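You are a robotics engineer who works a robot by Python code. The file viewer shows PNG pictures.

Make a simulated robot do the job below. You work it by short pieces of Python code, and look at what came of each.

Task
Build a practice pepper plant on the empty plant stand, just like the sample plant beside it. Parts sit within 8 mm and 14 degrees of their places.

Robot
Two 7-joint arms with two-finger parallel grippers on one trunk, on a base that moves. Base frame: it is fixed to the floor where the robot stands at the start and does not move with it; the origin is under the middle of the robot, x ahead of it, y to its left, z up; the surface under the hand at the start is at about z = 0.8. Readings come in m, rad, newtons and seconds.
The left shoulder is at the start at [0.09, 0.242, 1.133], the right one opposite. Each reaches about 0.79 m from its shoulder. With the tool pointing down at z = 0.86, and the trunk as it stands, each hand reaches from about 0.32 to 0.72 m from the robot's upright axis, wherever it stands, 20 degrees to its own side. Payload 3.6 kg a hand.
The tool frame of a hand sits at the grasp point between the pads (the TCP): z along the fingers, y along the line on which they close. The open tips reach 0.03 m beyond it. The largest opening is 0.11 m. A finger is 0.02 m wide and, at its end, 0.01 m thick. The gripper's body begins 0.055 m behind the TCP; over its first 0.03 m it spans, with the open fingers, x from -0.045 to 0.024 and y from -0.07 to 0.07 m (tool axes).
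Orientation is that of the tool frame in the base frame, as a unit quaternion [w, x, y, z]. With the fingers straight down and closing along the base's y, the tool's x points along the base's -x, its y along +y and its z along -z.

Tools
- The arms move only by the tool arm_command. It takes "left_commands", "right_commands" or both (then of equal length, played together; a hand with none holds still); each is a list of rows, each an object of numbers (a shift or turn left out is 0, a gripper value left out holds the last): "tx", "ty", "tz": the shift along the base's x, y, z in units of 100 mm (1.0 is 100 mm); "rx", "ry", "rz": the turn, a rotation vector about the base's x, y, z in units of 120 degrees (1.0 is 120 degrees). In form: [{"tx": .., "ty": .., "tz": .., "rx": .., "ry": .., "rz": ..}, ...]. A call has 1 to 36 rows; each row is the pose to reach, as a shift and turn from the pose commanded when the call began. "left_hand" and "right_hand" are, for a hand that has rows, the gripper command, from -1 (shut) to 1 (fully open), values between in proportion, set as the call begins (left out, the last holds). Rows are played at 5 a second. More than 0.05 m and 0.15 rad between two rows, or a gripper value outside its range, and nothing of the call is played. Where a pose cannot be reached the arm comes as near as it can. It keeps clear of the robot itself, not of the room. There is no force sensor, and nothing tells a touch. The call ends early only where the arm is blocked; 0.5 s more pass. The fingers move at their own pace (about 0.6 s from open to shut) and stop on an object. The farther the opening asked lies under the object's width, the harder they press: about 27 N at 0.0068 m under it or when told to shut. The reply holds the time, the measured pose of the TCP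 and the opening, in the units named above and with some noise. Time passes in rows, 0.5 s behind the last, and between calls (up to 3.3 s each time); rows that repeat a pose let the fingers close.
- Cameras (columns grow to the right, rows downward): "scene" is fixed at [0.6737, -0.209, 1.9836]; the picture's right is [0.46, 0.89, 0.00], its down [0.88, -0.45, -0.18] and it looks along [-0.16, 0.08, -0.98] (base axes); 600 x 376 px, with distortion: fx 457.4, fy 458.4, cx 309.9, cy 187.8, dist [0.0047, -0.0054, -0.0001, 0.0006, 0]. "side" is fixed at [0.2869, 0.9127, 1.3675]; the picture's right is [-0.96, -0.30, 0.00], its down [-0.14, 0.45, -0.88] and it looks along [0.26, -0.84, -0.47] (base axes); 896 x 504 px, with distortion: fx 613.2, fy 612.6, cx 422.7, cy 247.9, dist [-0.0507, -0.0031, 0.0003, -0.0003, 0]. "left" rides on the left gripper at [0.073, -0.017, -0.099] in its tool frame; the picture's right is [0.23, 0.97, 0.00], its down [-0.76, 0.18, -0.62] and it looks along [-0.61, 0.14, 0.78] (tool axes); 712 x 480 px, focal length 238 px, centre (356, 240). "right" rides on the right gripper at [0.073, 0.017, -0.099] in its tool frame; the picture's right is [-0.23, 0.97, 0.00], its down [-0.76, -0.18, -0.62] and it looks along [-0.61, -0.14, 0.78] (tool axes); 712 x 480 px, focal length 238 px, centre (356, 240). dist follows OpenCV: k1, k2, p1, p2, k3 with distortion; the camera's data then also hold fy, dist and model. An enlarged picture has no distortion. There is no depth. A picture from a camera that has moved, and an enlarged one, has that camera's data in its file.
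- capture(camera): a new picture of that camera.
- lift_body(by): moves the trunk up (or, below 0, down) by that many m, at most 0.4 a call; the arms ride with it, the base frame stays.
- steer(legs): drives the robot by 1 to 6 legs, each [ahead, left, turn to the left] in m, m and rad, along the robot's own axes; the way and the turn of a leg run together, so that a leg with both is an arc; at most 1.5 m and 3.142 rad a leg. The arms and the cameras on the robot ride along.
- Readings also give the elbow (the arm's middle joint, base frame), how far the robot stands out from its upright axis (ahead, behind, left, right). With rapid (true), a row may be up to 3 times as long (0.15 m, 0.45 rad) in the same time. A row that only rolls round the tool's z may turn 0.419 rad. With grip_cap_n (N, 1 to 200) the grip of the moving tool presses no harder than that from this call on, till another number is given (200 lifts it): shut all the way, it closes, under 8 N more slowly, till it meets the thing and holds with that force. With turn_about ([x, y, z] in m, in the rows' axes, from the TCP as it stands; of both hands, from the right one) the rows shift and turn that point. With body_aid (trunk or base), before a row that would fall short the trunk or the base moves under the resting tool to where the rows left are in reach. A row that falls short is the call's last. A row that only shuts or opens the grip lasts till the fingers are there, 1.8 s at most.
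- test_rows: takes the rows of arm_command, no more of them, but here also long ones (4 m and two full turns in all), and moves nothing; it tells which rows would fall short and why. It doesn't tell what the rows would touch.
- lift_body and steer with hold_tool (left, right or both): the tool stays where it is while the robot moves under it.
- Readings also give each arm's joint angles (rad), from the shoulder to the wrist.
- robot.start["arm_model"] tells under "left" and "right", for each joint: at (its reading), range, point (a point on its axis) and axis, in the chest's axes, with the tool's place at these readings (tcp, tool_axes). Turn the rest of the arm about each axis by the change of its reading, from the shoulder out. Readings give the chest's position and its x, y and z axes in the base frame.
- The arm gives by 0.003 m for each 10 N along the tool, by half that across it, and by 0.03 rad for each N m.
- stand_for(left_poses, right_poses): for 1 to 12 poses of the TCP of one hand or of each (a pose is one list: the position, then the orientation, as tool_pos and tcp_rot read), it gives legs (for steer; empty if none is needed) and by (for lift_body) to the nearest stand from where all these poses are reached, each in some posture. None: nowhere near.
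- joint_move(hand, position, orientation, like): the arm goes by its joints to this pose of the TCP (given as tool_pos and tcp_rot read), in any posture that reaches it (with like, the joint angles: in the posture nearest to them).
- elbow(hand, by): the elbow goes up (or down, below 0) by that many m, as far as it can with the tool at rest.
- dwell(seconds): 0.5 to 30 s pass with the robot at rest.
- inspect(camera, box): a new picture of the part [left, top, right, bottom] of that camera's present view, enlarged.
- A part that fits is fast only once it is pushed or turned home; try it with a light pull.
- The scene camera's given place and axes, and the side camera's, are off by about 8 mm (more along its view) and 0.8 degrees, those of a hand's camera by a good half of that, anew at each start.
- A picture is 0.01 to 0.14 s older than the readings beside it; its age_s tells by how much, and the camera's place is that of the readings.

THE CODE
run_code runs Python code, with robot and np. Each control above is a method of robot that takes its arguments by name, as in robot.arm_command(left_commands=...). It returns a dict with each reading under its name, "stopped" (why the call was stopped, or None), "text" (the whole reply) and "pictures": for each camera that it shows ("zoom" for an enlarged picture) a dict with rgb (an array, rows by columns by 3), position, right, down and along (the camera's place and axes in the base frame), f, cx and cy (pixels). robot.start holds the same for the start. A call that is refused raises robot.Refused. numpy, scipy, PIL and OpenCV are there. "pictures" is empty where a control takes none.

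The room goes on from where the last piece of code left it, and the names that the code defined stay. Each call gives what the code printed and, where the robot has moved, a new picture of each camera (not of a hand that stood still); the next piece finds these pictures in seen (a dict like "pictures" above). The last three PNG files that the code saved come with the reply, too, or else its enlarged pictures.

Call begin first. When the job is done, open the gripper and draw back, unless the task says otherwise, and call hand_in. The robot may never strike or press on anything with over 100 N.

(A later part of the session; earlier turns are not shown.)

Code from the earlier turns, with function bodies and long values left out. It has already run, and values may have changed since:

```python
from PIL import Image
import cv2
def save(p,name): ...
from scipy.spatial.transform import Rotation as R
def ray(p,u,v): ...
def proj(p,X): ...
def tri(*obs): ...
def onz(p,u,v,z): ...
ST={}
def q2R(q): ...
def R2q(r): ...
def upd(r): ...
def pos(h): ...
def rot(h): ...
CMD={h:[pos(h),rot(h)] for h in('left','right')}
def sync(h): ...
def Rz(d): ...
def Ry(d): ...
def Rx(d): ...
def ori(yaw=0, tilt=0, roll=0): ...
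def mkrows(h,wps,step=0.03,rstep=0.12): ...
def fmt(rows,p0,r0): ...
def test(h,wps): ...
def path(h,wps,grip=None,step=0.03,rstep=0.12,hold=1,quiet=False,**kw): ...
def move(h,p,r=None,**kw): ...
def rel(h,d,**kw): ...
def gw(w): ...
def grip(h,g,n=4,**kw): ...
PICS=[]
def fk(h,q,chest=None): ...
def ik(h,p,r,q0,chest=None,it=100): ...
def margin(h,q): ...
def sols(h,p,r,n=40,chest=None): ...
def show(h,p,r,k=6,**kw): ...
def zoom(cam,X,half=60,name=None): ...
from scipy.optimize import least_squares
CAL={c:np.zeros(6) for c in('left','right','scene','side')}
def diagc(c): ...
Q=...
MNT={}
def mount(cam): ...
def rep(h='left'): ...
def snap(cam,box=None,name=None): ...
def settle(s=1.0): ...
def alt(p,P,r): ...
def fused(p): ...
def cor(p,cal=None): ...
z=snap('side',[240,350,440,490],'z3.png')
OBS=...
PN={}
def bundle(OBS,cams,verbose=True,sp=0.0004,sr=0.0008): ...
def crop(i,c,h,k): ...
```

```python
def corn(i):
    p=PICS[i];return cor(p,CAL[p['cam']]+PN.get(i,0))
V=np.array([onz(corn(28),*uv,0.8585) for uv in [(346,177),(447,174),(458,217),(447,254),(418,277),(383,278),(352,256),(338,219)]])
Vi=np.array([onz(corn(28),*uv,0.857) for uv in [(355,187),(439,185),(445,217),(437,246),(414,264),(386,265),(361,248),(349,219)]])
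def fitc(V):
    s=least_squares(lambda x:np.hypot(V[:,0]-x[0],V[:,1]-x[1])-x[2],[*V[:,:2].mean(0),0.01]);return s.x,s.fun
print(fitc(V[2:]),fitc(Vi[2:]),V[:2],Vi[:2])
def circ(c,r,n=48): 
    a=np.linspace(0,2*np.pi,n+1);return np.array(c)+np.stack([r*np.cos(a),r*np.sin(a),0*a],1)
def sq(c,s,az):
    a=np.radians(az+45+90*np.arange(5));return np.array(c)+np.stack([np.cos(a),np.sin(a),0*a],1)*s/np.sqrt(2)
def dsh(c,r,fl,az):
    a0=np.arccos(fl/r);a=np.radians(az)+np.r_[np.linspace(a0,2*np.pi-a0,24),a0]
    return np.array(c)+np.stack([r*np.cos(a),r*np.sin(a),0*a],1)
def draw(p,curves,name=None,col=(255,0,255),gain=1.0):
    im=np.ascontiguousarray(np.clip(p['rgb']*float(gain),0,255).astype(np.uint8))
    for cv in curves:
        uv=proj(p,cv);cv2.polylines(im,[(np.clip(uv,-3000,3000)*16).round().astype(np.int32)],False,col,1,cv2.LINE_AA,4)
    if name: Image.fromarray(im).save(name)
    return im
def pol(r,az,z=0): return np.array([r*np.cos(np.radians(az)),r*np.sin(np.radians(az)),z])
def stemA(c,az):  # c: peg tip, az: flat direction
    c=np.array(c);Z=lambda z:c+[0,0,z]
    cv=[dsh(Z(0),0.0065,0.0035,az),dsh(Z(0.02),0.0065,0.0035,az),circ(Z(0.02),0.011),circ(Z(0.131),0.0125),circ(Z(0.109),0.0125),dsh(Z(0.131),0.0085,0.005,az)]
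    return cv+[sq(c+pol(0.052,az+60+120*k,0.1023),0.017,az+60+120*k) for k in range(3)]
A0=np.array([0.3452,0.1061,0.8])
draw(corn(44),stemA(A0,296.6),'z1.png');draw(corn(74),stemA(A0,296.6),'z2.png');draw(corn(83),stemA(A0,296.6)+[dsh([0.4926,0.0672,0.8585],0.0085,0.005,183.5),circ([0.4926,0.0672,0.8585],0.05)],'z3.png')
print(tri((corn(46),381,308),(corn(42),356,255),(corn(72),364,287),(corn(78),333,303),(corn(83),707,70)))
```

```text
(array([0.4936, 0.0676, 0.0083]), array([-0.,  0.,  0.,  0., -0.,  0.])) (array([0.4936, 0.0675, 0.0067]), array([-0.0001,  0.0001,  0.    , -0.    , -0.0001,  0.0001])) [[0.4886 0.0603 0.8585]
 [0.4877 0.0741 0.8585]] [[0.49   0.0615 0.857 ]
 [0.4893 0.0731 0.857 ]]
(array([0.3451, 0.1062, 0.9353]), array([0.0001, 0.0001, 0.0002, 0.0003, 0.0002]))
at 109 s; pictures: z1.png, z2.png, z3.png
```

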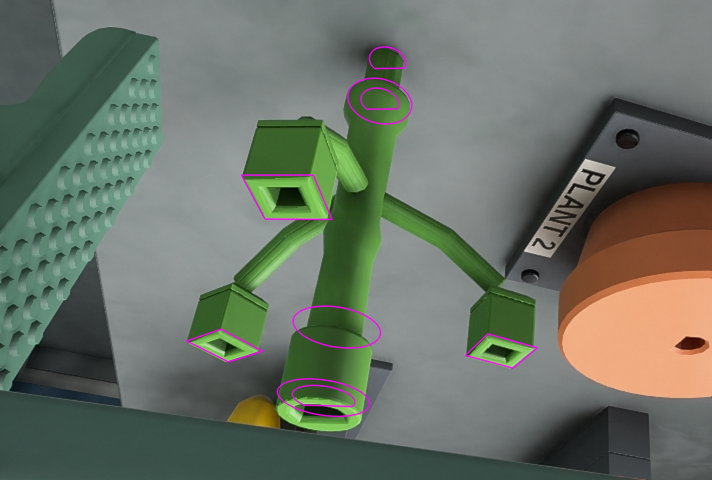

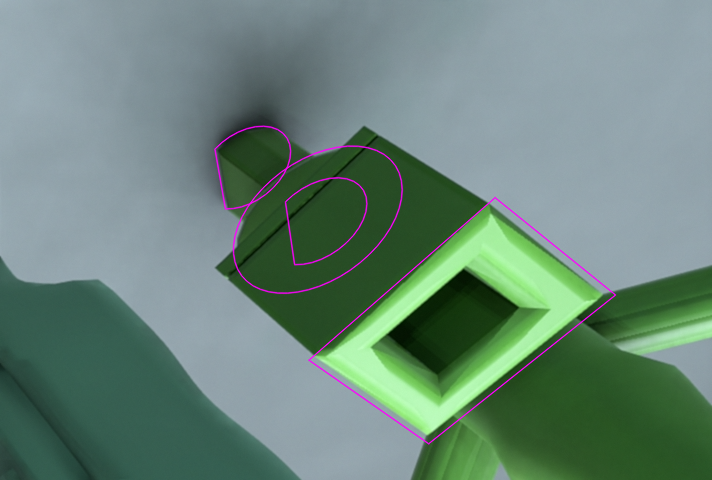

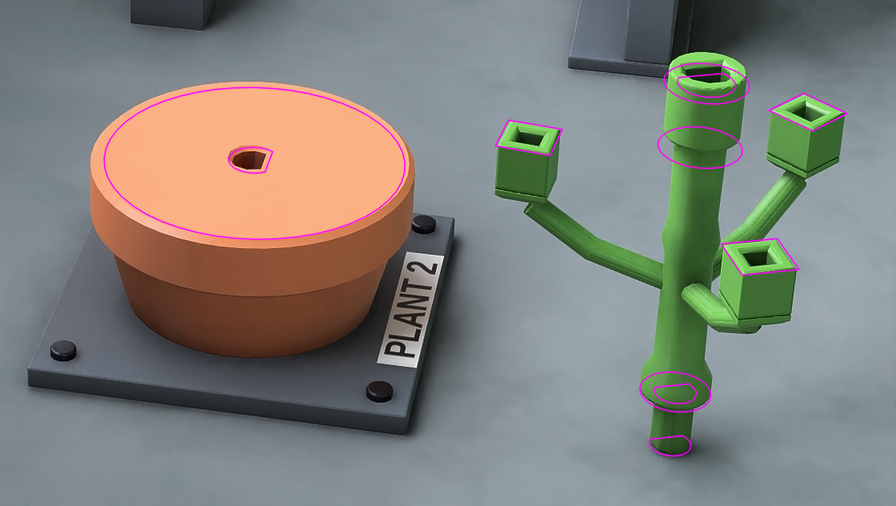

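```python
def tool(p):
    if 'fu' not in p: p['fu']=fused(p)
    return p['fu']
def fingers(p,w):
    P,r=tool(p);out=[]
    for s in(-1,1):
        out.append(P+r.apply([[-.01,s*w/2,-0.02],[-.01,s*w/2,0.03],[.01,s*w/2,0.03],[.01,s*w/2,-0.02]]))
        out.append(P+r.apply([[.01,s*w/2,0.03],[.01,s*(w/2+.01),0.03],[.01,s*(w/2+.01),0.0]]))
    return out
grip('right',gw(0.04));grip('left',gw(0.04));settle()
z=snap('right',[270,150,440,265]);draw(cor(z),fingers(z,ST['right_gripper_width']),'z1.png');print(z['id'])
z=snap('left',[270,150,440,265]);draw(cor(z),fingers(z,ST['left_gripper_width']),'z2.png');print(z['id'])
print(ST['right_gripper_width'],ST['left_gripper_width'])
test('right',[([0.38,-0.05,1.03],ori(-100)),([0.345,0.106,1.03],ori(-3.4)),([0.345,0.106,0.93],ori(-3.4)),([0.345,0.106,1.03],ori(-3.4)),([0.4936,0.0675,1.03],ori(-116.5)),([0.4936,0.0675,0.965],ori(-116.5))])
```

```text
right at [ 0.3998 -0.2087  1.0037] err mm [-0.2  1.3  3.7] deg [ 0.11  0.46 -0.23] w 0.04
left at [0.3303 0.419  1.2199] err mm [ 0.3 -1.  -0.1] deg [ 0.41  0.31 -0.19] w 0.0401
85
86
0.04 0.0401
every row is in reach
at 113 s; pictures: scene, right, left, side, z1.png, z2.png
```

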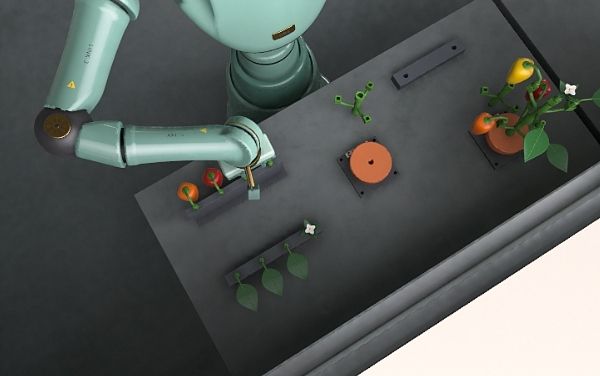

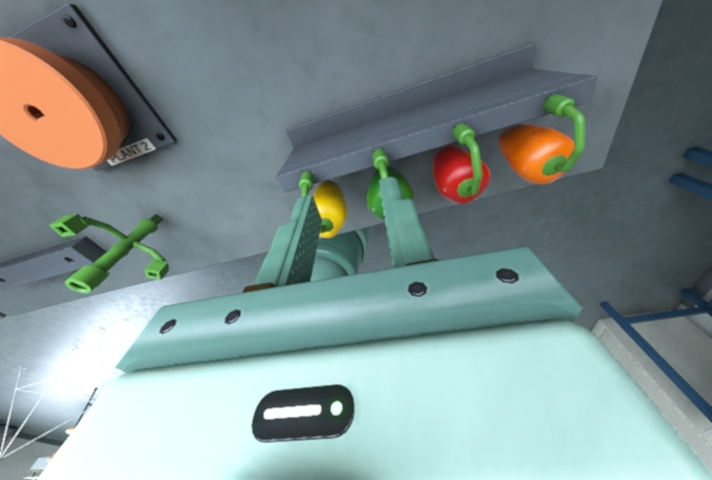

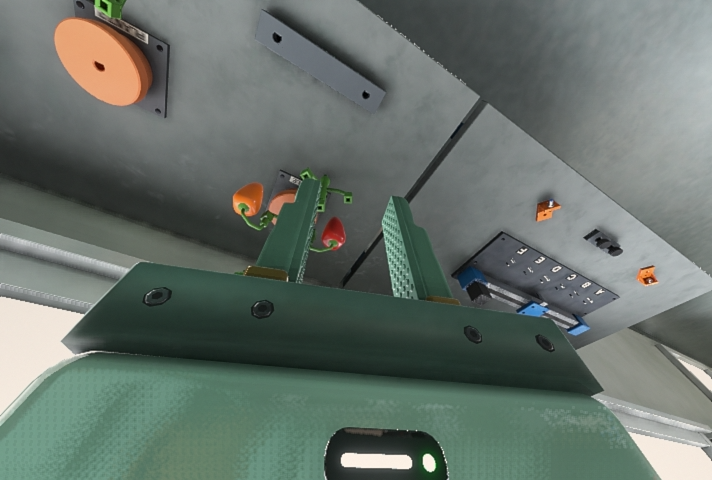

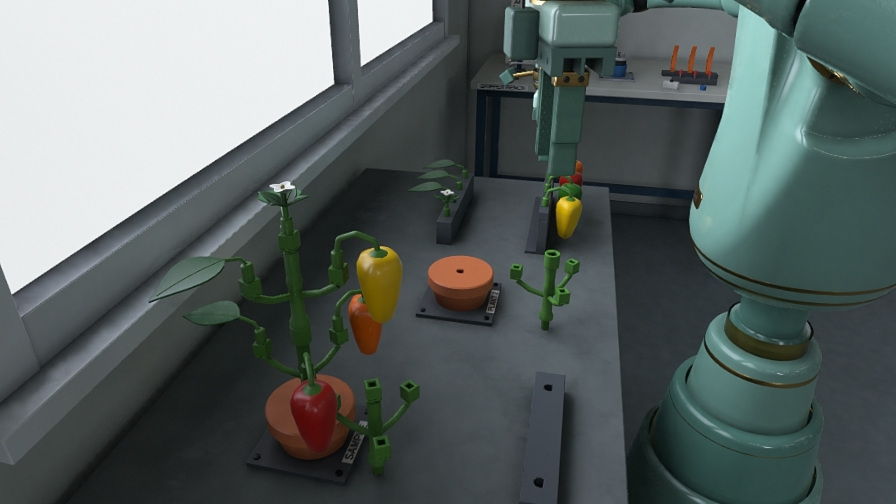

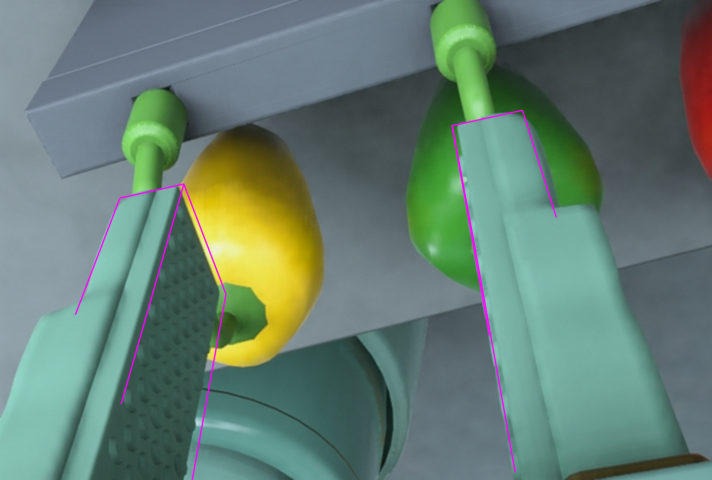

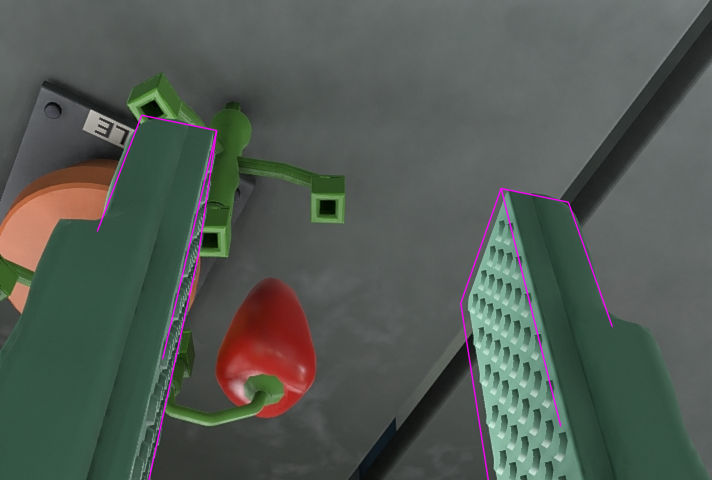

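```python
for h in('left','right'):
    ps={p['t']:p for p in PICS if p['cam']==h and 'cp' in p}.values()
    dp=np.mean([tool(p)[0]-p['cp'] for p in ps],0);dr=R.concatenate([p['cr'].inv()*tool(p)[1] for p in ps]).mean()
    print(h,dp*1000,np.degrees(dr.as_rotvec()))
    CMD[h]=[CMD[h][0]+dp,CMD[h][1]*dr]
def now(h,s=0.8):
    if s: settle(s)
    p=snap(h);PICS.pop();return fused(p)
def fine(h,p,r,n=2,tol=0.0007,**kw):
    p=np.array(p,float);move(h,p,r,quiet=True,**kw)
    for i in range(n+1):
        P,Rr=now(h);e=p-P;er=(r*Rr.inv()).as_rotvec()
        if i==n or (np.abs(e).max()<tol and np.abs(er).max()<0.004): break
        move(h,CMD[h][0]+0.7*e,R.from_rotvec(0.8*er)*CMD[h][1],quiet=True)
    print(h,'fine',P,'err',(-e*1000).round(1),np.degrees(-er).round(2));return P,Rr
def stemA(c,az,rr=None):
    rr=Rz(az) if rr is None else rr
    Z=lambda z:[0,0,z]
    cv=[dsh(Z(0),0.0063,0.0035,0),dsh(Z(0.02),0.0063,0.0035,0),circ(Z(0.02),0.011),circ(Z(0.1353),0.0115),dsh(Z(0.1353),0.0083,0.0055,0)]
    cv+=[sq(pol(0.052,60+120*k,0.1023),0.016,60+120*k) for k in range(3)]
    return [np.array(c)+rr.apply(v) for v in cv]
path('right',[([0.39,-0.10,1.04],ori(-150)),([0.37,0.0,1.04],ori(-70)),([0.3452,0.1061,1.03],ori(-3.4))])
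fine('right',[0.3452,0.1061,0.985],ori(-3.4))
z=zoom('right',[0.345,0.106,0.90],75);draw(cor(z),stemA(A0,296.6),'z1.png')
```

```text
left [ 0.3036 -1.4288  1.7715] [-0.3754  0.0068  0.1546]
right [-0.9092  0.6112  1.887 ] [ 0.1098 -0.3236  0.0719]
right at [0.3449 0.1064 1.0288] err mm [-0.3  0.3 -1.2] deg [ 0.11 -0.23 -0.04] w 0.04
right fine [0.3453 0.1059 0.9846] err [ 0.1 -0.2 -0.4] [ 0.1  -0.16 -0.13]
zoom 88 right f 758.6 None
at 124 s; pictures: scene, right, side, z1.png
```

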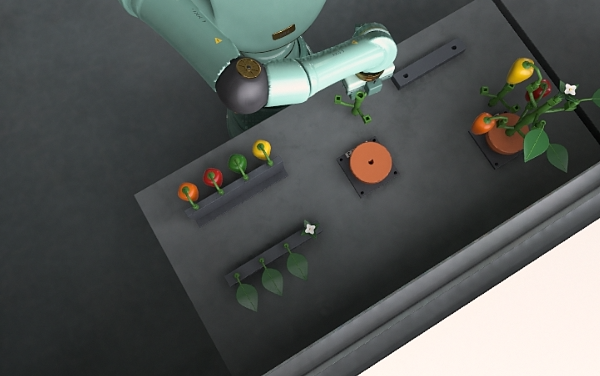

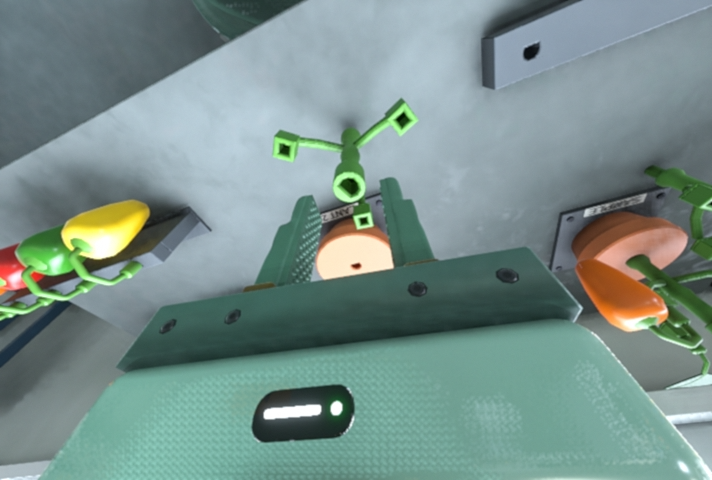

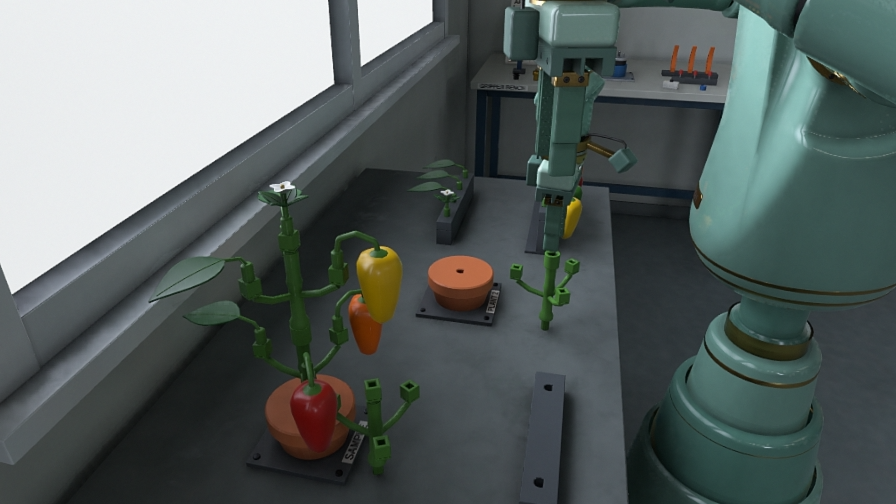

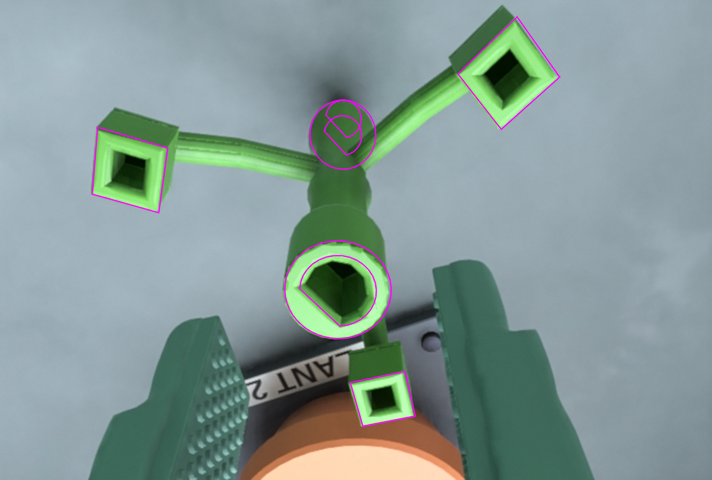

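```python
fine('right',[0.3452,0.1061,0.932],ori(-3.4),step=0.012)
z=zoom('right',[0.345,0.106,0.89],95);draw(cor(z),stemA(A0,296.6),'z1.png')
grip('right',gw(0.029),n=2)
grip('right',-1,n=8,grip_cap_n=6)
grip('right',-1,n=4,grip_cap_n=200);settle()
z=zoom('right',[0.345,0.106,0.89],95);draw(cor(z),stemA(A0,296.6),'z2.png');GA=z
z=snap('side',[480,220,620,340]);draw(cor(z),stemA(A0,296.6),'z3.png')
```

```text
right fine [0.346  0.1054 0.9319] err [ 0.8 -0.7 -0.1] [0.3  0.28 0.4 ]
zoom 90 right f 599.9 None
right at [0.3447 0.1057 0.9326] err mm [-0.1 -1.   0.2] deg [0.07 0.1  0.24] w 0.0295
right at [0.3452 0.1053 0.9326] err mm [ 0.4 -1.4  0.2] deg [0.08 0.21 0.24] w 0.0225
right at [0.345  0.1054 0.9325] err mm [ 0.2 -1.3  0.1] deg [0.08 0.21 0.24] w 0.0216
zoom 92 right f 599.9 None
at 135 s; pictures: scene, right, side, z1.png, z2.png, z3.png
```

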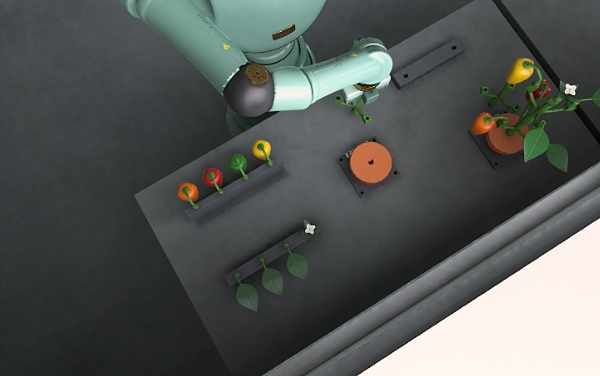

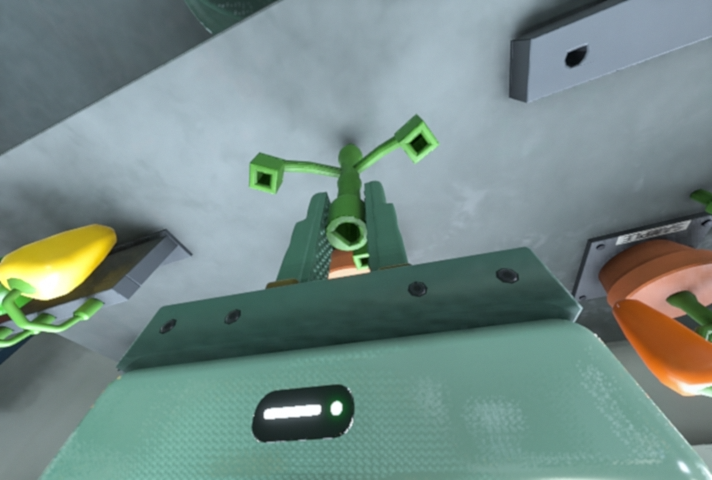

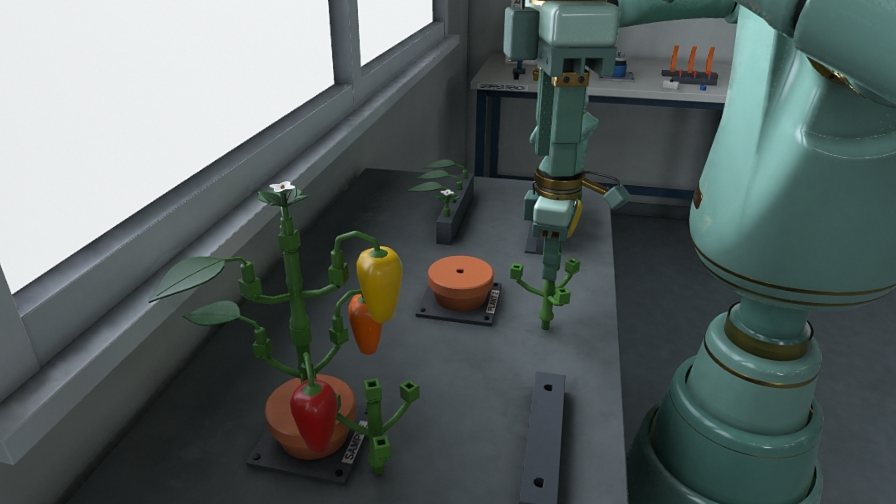

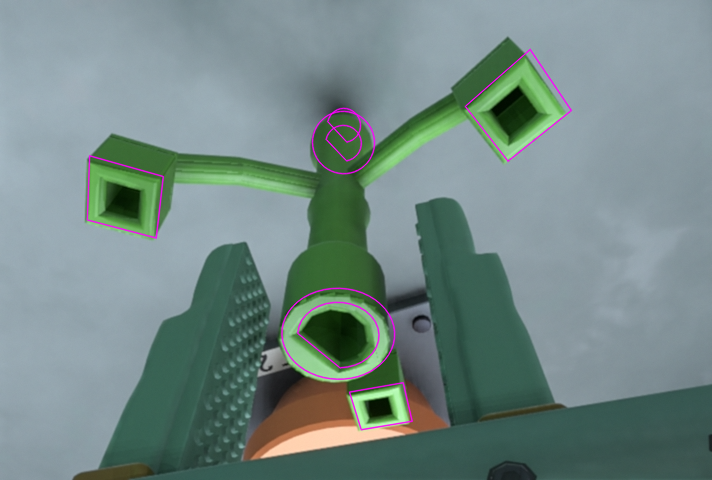

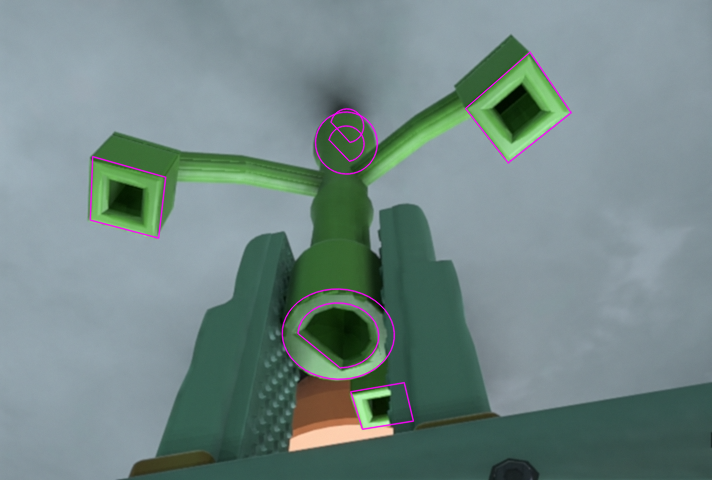

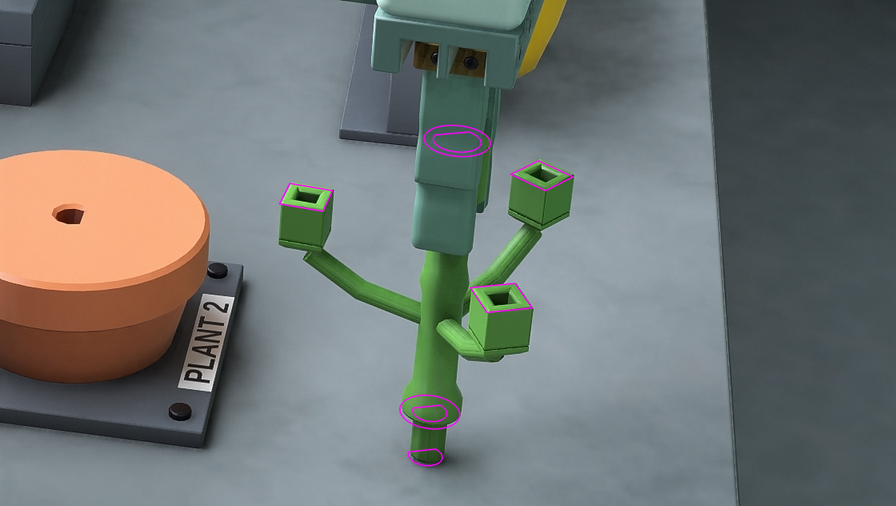

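```python
def inhand(p,c,rr):
    P,r=tool(p);return r.inv().apply(np.array(c)-P),r.inv()*rr
def want(H,c,rr):
    r=rr*H[1].inv();return np.array(c)-r.apply(H[0]),r
def held(p,H):
    P,r=tool(p);return P+r.apply(H[0]),r*H[1]
HA=inhand(GA,A0,Rz(296.6));print(HA[0])
HOLE=np.array([0.4936,0.0675,0.8585]);AZ=183.5
rel('right',[0,0,0.02],step=0.007);rel('right',[0,0,0.075])
p,r=want(HA,HOLE+[0,0,0.03],Rz(AZ))
move('right',p,r)
fine('right',*want(HA,HOLE+[0,0,0.008],Rz(AZ)),step=0.01)
def potc(): return [dsh(HOLE,0.0083,0.0055,AZ),circ(HOLE,0.0505)]
z=zoom('right',HOLE+[0,0,0.06],95);c,rr=held(z,HA);draw(cor(z),stemA(c,0,rr)+potc(),'z1.png')
z=snap('side',[390,205,540,290]);draw(cor(z),stemA(c,0,rr)+potc(),'z2.png')
print(ST['right_elbow'])
test('left',[([0.33,0.30,1.10],ori(-10,0)),([0.36,0.16,0.93],ori(-30,20))])
```

```text
[-0.0011 -0.0001  0.1321]
right at [0.3445 0.1078 0.9515] err mm [-0.3  1.1 -0.9] deg [0.08 0.21 0.12] w 0.0213
right at [0.3456 0.1075 1.0266] err mm [ 0.8  0.8 -0.8] deg [-0.04  0.22  0.12] w 0.0213
right at [0.4952 0.069  1.0208] err mm [1.5 1.6 0.2] deg [-0.29 -0.24 -0.06] w 0.0213
right fine [0.4934 0.0679 0.9986] err [-0.2  0.5 -0. ] [ 0.22 -0.21  0.04]
zoom 95 right f 599.9 None
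[0.3533, -0.1779, 1.2618]
every row is in reach
at 145 s; pictures: scene, right, side, z1.png, z2.png
```

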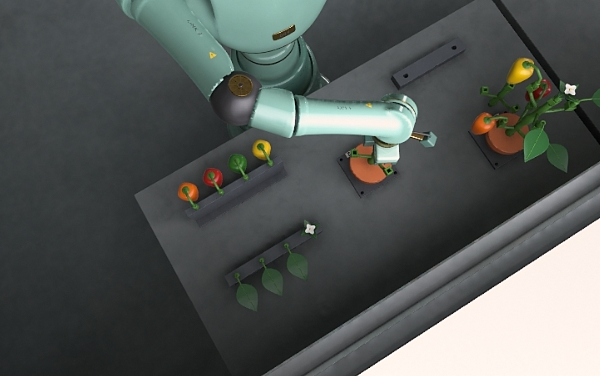

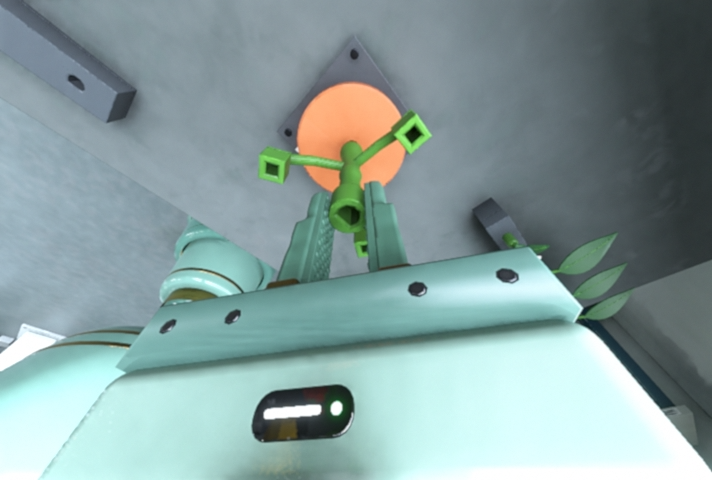

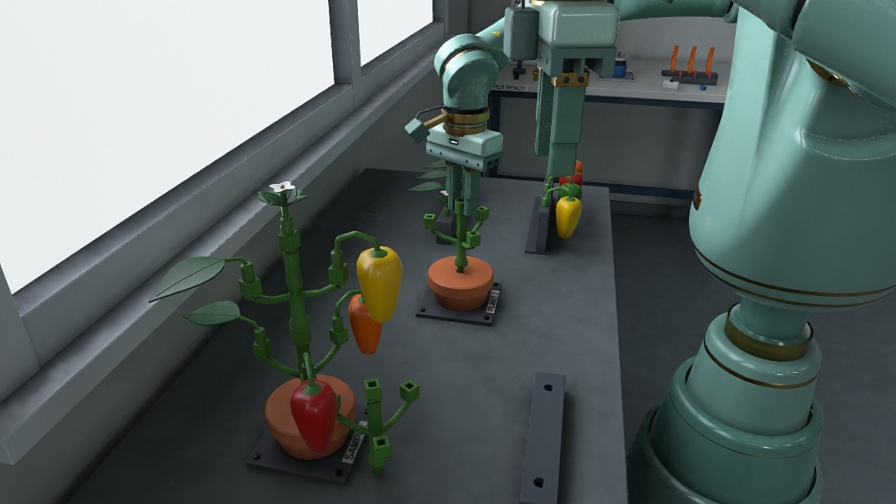

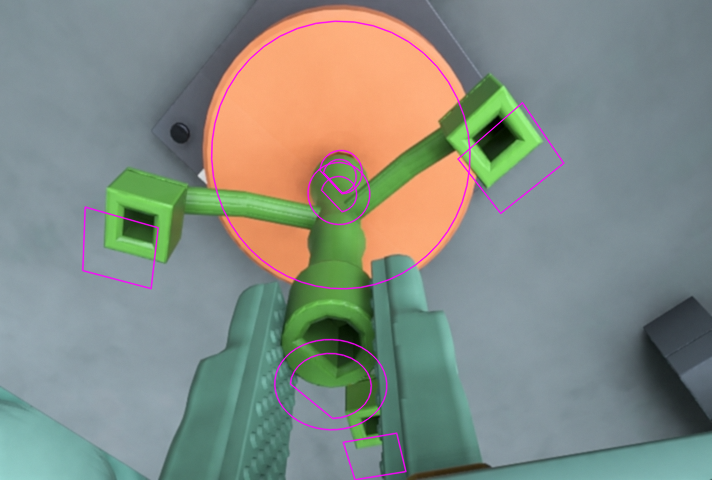

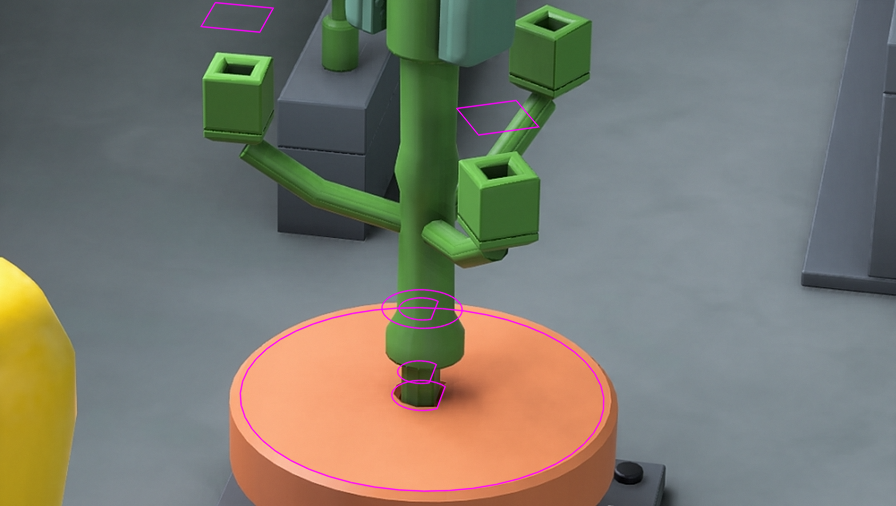

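```python
def fitpose(obs,c0,r0,prior=None):
    # obs: (pic, local point, uv)
    def res(x):
        rr=R.from_rotvec(x[3:])*r0
        return np.concatenate([proj(p,c0+x[:3]+rr.apply(L))[0]-uv for p,L,uv in obs]+([x/np.array(prior)] if prior is not None else []))
    s=least_squares(res,np.zeros(6),x_scale=0.001);print('res',s.fun.round(1));return c0+s.x[:3],R.from_rotvec(s.x[3:])*r0
def sk(k): return pol(0.052,60+120*k,0.1023)
def yaw(rr):
    v=rr.apply([1,0,0]);return np.degrees(np.arctan2(v[1],v[0]))%360
def tilt(rr): return np.degrees(rr.apply([0,0,1])[:2]).round(2)
p1=cor(PICS[95]);p2=cor(PICS[96])
obs=[(p2,sk(1),diagc([(219,53),(273,57),(261,85),(203,81)])),(p2,sk(2),diagc([(458,159),(516,152),(540,179),(480,187)])),(p2,sk(0),diagc([(548,5),(592,21),(559,41),(515,24)])),
(p1,sk(2),diagc([(108,194),(168,206),(165,262),(104,246)])),(p1,sk(1),diagc([(448,130),(505,86),(542,141),(487,186)])),(p1,[0,0,0.1353],(328,343))]
c,rr=fitpose(obs,HOLE,Rz(AZ));print(c,c-HOLE,yaw(rr),tilt(rr))
HA=inhand(PICS[95],c,rr);print(HA[0])
settle(3)
z=zoom('right',HOLE+[0,0,0.06],95);c,rr=held(z,HA);draw(cor(z),stemA(c,0,rr)+potc(),'z1.png')
z=snap('side',[390,205,540,290]);draw(cor(z),stemA(c,0,rr)+potc(),'z2.png');print(ST['right_gripper_width'])
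```

```text
res [-2.2  1.1 -1.2  1.3 -2.8 -0.7 -1.2 -0.9 -2.7  3.3  1.1  2.1]
[0.4921 0.0672 0.8522] [-0.0015 -0.0003 -0.0063] 183.9754436066454 [0.59 0.84]
[-0.0032 -0.0011  0.1464]
zoom 98 right f 599.9 None
0.0213
at 148 s; pictures: scene, side, z1.png, z2.png
```

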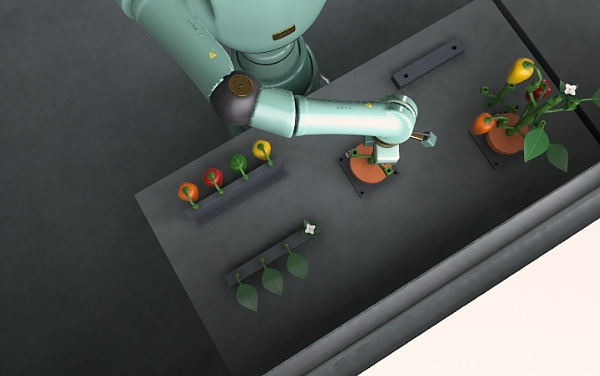

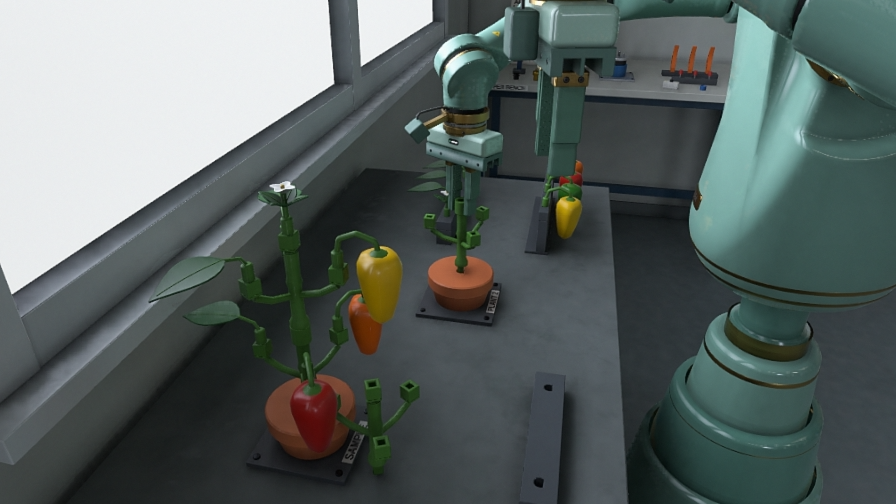

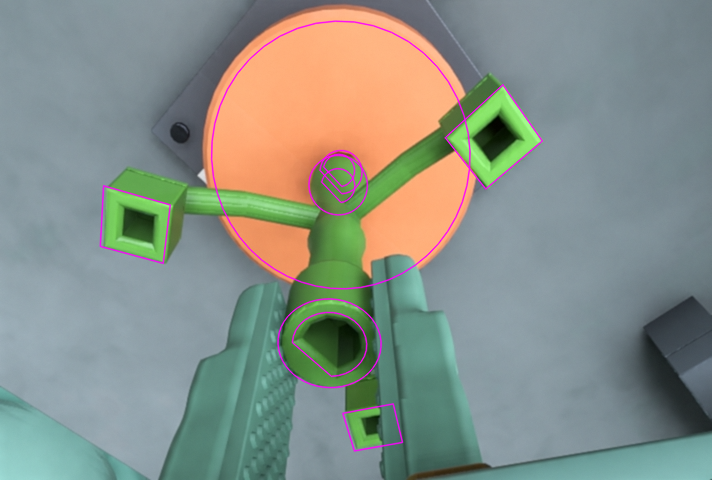

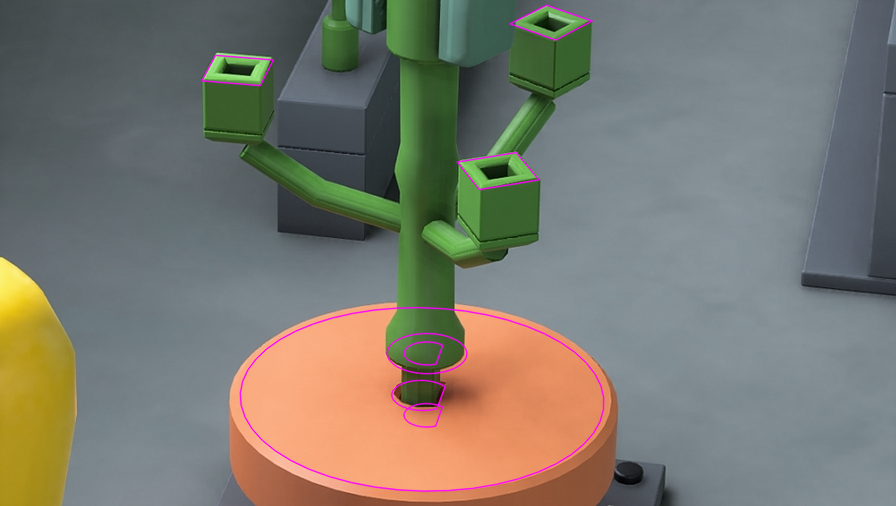

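```python
def sidez(X,half=42,curves=None,name=None):
    z=zoom('side',X,half)
    if name: draw(cor(z),curves or [],name)
    return z
AF=HOLE-[0,0,0.02]
rel('right',[0,-0.001,-0.008],step=0.003);print(now('right')[0])
sidez(HOLE+[0,0,0.04],42,stemA(AF,AZ),'z1.png')
rel('right',[0,0,-0.006],step=0.002);print(now('right')[0])
sidez(HOLE+[0,0,0.04],42,stemA(AF,AZ),'z2.png')
z=zoom('right',HOLE+[0,0,0.06],95);c,rr=held(z,HA);draw(cor(z),stemA(c,0,rr)+potc(),'z3.png')
```

```text
right at [0.4938 0.0663 0.99  ] err mm [ 1.1  0.3 -0.9] deg [ 0.33 -0.15  0.15] w 0.0213
[0.4931 0.0668 0.9907]
zoom 101 side f 3677.9 None
right at [0.4934 0.0657 0.9845] err mm [ 0.7 -0.3 -0.4] deg [ 0.17 -0.11 -0.01] w 0.0213
[0.4932 0.0666 0.9854]
zoom 103 side f 3677.9 None
zoom 105 right f 599.9 None
at 152 s; pictures: scene, right, side, z1.png, z2.png, z3.png
```

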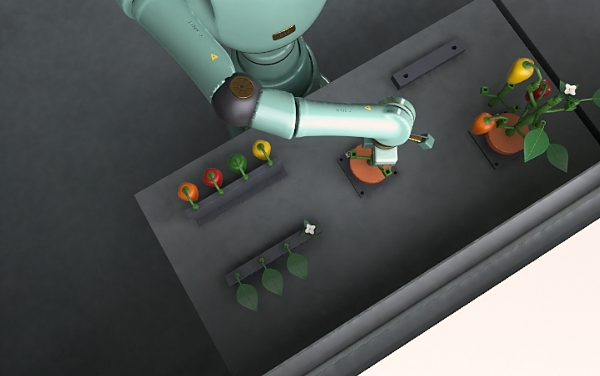

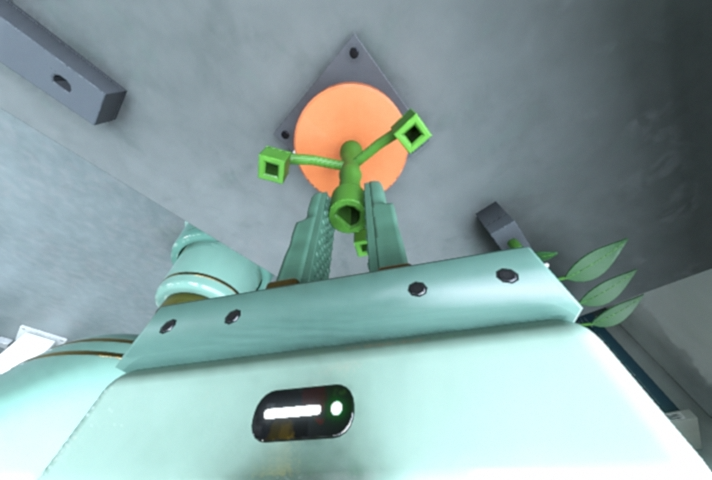

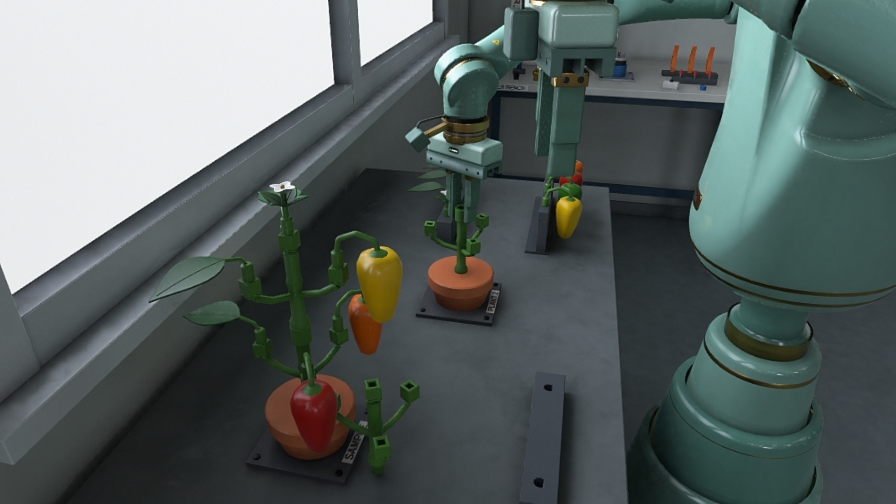

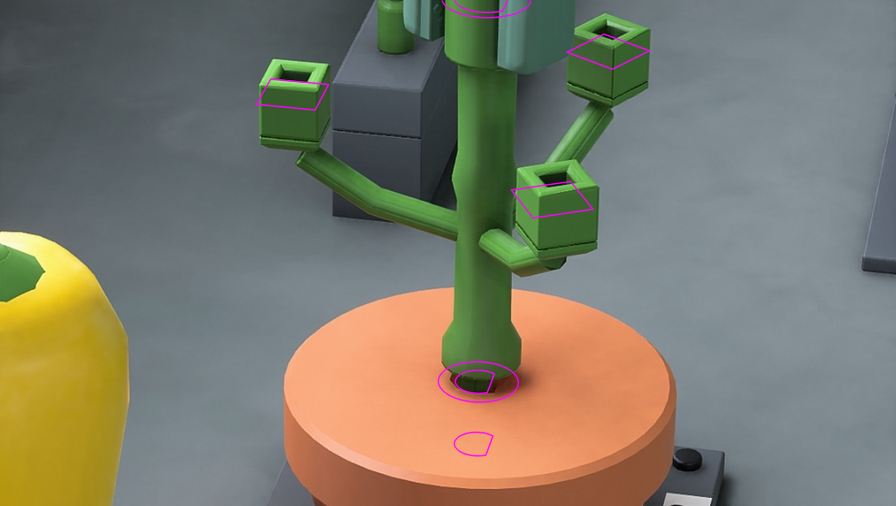

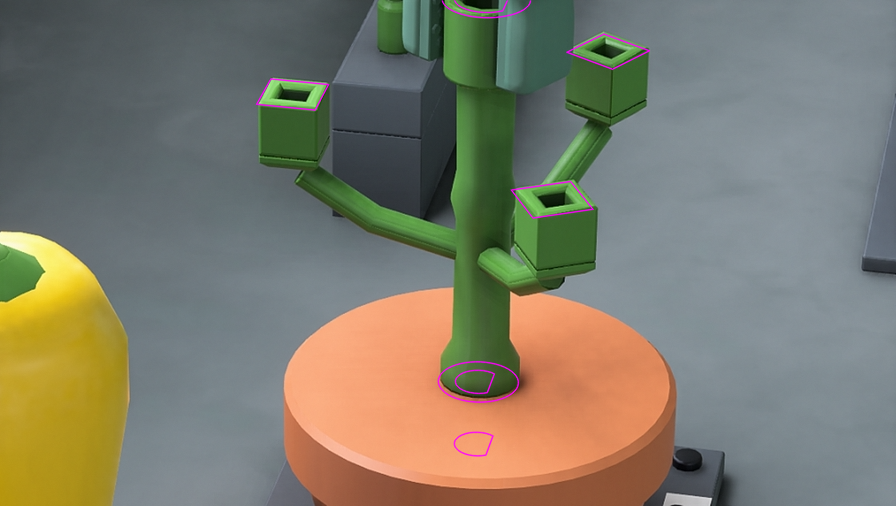

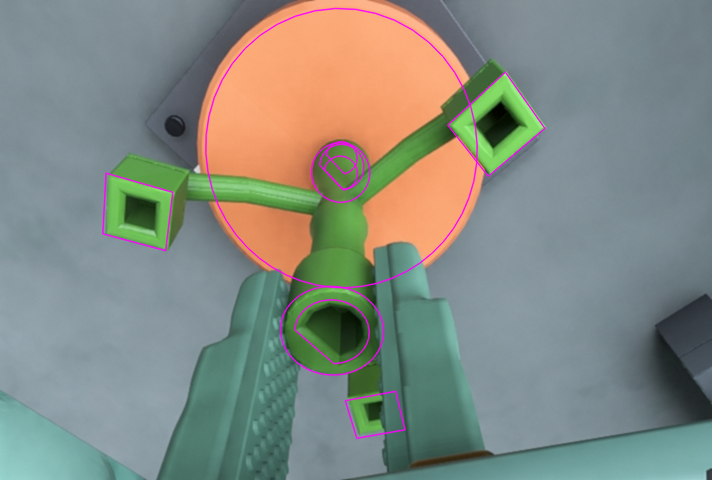

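```python
def flow(p0,p1,pts,win=41):
    g=lambda p:cv2.cvtColor(p['rgb'],cv2.COLOR_RGB2GRAY)
    a=np.array(pts,np.float32)+np.float32([0,0]);nx,st,_=cv2.calcOpticalFlowPyrLK(g(p0),g(p1),a,None,winSize=(win,win),maxLevel=4);return (nx-a).round(1)
SB=[390,205,540,290];RB=[270,100,430,260]
s0=snap('side',SB);r0=snap('right',RB)
sp=proj(cor(s0),[AF+Rz(AZ).apply(sk(k)) for k in range(3)]);c,rr=held(r0,HA);rp=proj(cor(r0),[c+rr.apply(sk(k)) for k in(1,2)]+[c+rr.apply([0,0,0.1353])])
for dz in(-0.003,-0.003,-0.003):
    rel('right',[0,0,dz],step=0.0015,quiet=True);P,_=now('right')
    s1=snap('side',SB);r1=snap('right',RB)
    print('cmd z',CMD['right'][0][2].round(4),'meas',P,'side',flow(s0,s1,sp).ravel(),'hand',flow(r0,r1,rp).ravel(),ST['right_gripper_width'])
save(s1,'z1.png')
```

```text
cmd z 0.9819 meas [0.4933 0.0667 0.9856] side [ 0.   0.   0.1 -0.   0.1 -0. ] hand [ 0.   0.   0.   0.   0.  -0.1] 0.0213
cmd z 0.9789 meas [0.4929 0.0666 0.9854] side [ 0.   0.   0.1 -0.   0.1  0. ] hand [ 0.2 -0.1  0.2 -0.   0.4 -1.3] 0.0213
cmd z 0.9759 meas [0.4926 0.0664 0.9853] side [ 0.1  0.1  0.1 -0.   0.1  0.1] hand [ 0.   0.  -0.2  0.  -0.1  0.2] 0.0213
at 156 s; pictures: scene, side, z1.png
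```

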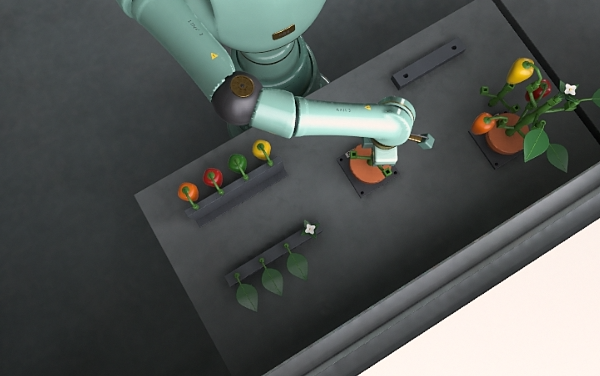

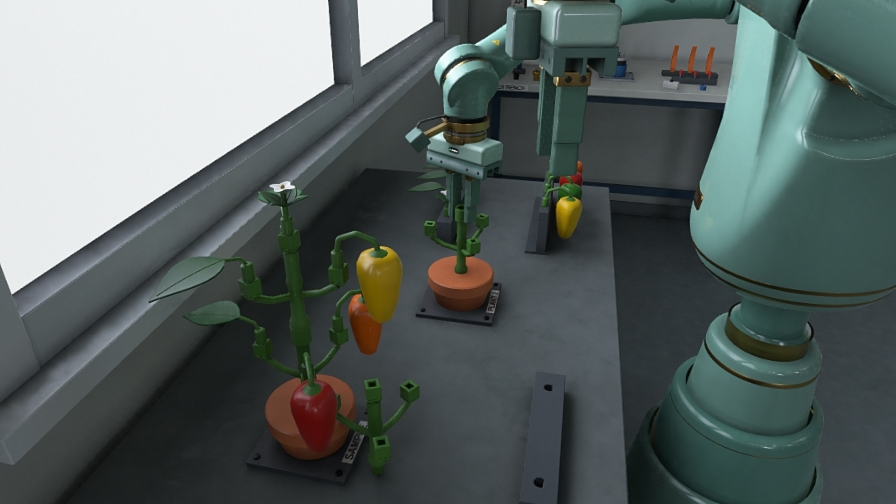

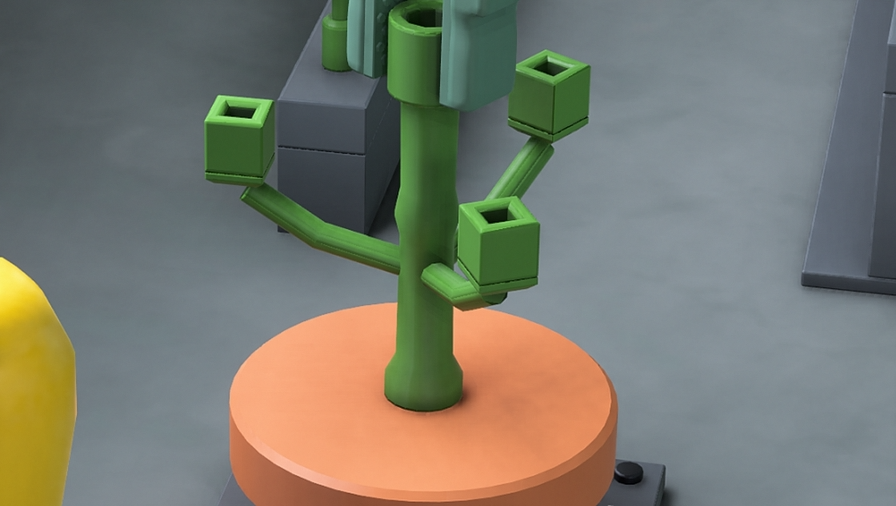

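```python
for z_ in(0.9850,0.9862,0.9872):
    p=CMD['right'][0].copy();p[2]=z_
    move('right',p,step=0.003,quiet=True);P,_=now('right')
    s1=snap('side',SB);r1=snap('right',RB)
    print('cmd z',CMD['right'][0][2].round(4),'meas',P,'side',flow(s0,s1,sp).ravel(),'hand',flow(r0,r1,rp).ravel(),ST['right_gripper_width'])
save(s1,'z1.png')
```

```text
cmd z 0.985 meas [0.4933 0.0667 0.9857] side [ 0.1  0.1  0.1 -0.   0.1  0. ] hand [ 0.2 -0.1  0.   0.   0.3 -0.9] 0.0213
cmd z 0.9862 meas [0.4932 0.0667 0.9856] side [ 0.1  0.1  0.1 -0.   0.1  0. ] hand [ 0.1 -0.  -0.1  0.   0.1 -0.4] 0.0213
cmd z 0.9872 meas [0.4933 0.0668 0.9856] side [ 0.1  0.   0.1 -0.1  0.1  0. ] hand [ 0.1  0.  -0.2  0.1  0.1 -0. ] 0.0213
at 161 s; pictures: scene, side, z1.png
```

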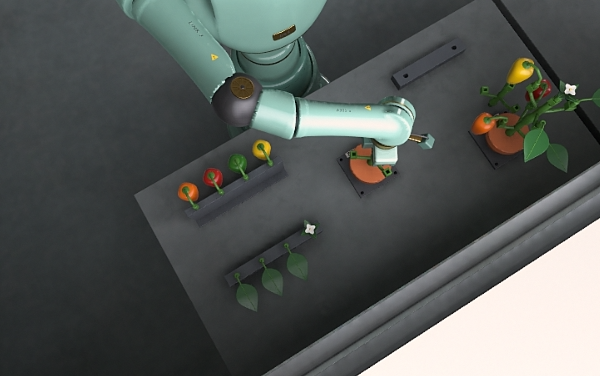

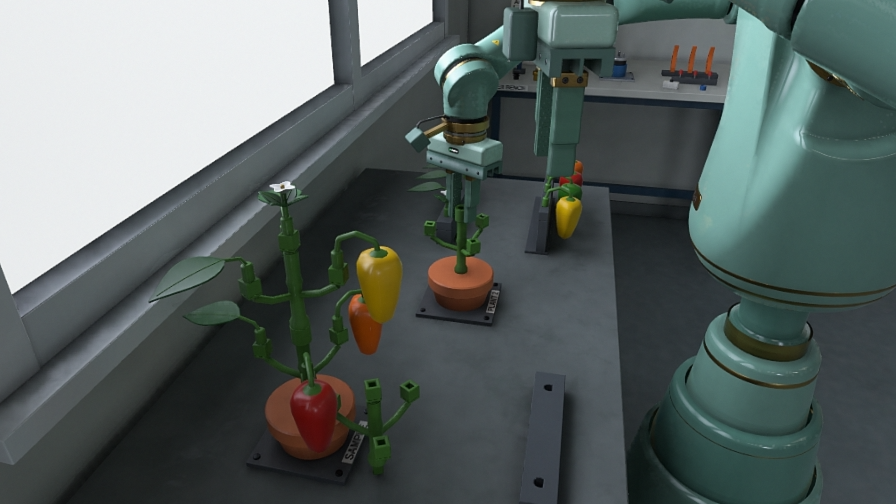

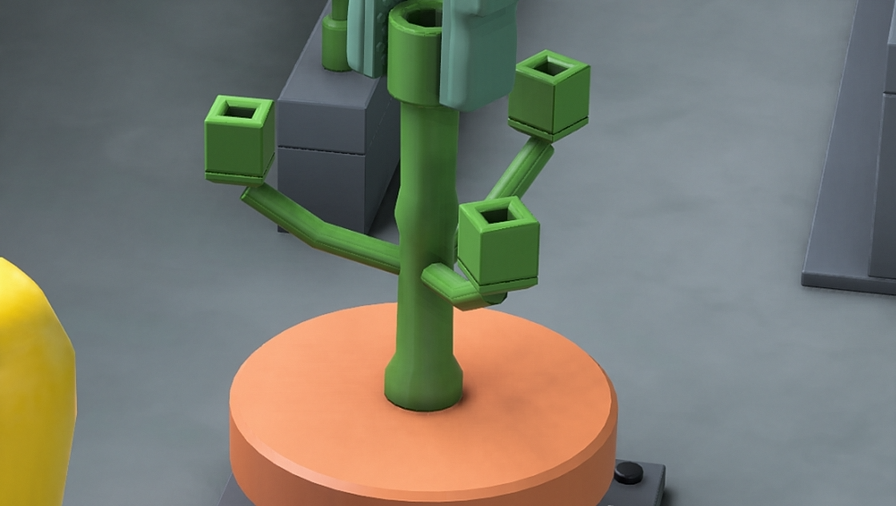

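```python
p=CMD['right'][0].copy();p[2]=0.9856;move('right',p,quiet=True)
grip('right',gw(0.045));rel('right',[0,0,0.06],step=0.02);settle()
z=zoom('right',HOLE+[0,0,0.08],75);draw(cor(z),stemA(AF,AZ),'z1.png')
move('right',[0.49,0.06,1.06],ori(-180));settle()
z=zoom('right',HOLE+[0,0,0.08],75);draw(cor(z),stemA(AF,AZ),'z2.png')
s1=snap('side',SB);draw(cor(s1),stemA(AF,AZ),'z3.png');print(s1['id'],flow(s0,s1,sp))
```

```text
right at [0.4917 0.065  0.9847] err mm [-1.  -1.  -0.9] deg [ 0.14 -0.27  0.05] w 0.0455
right at [0.4922 0.0642 1.0455] err mm [-0.5 -1.8 -0.1] deg [ 0.14 -0.27  0.05] w 0.0455
zoom 121 right f 760.3 None
right at [0.4908 0.0593 1.0579] err mm [ 0.8 -0.7 -2.1] deg [ 0.   -0.11 -0.23] w 0.0455
zoom 123 right f 758.6 None
124 [[-0.3  0.1]
 [-0.   0.1]
 [-0.1  0.1]]
at 168 s; pictures: scene, right, side, z1.png, z2.png, z3.png
```

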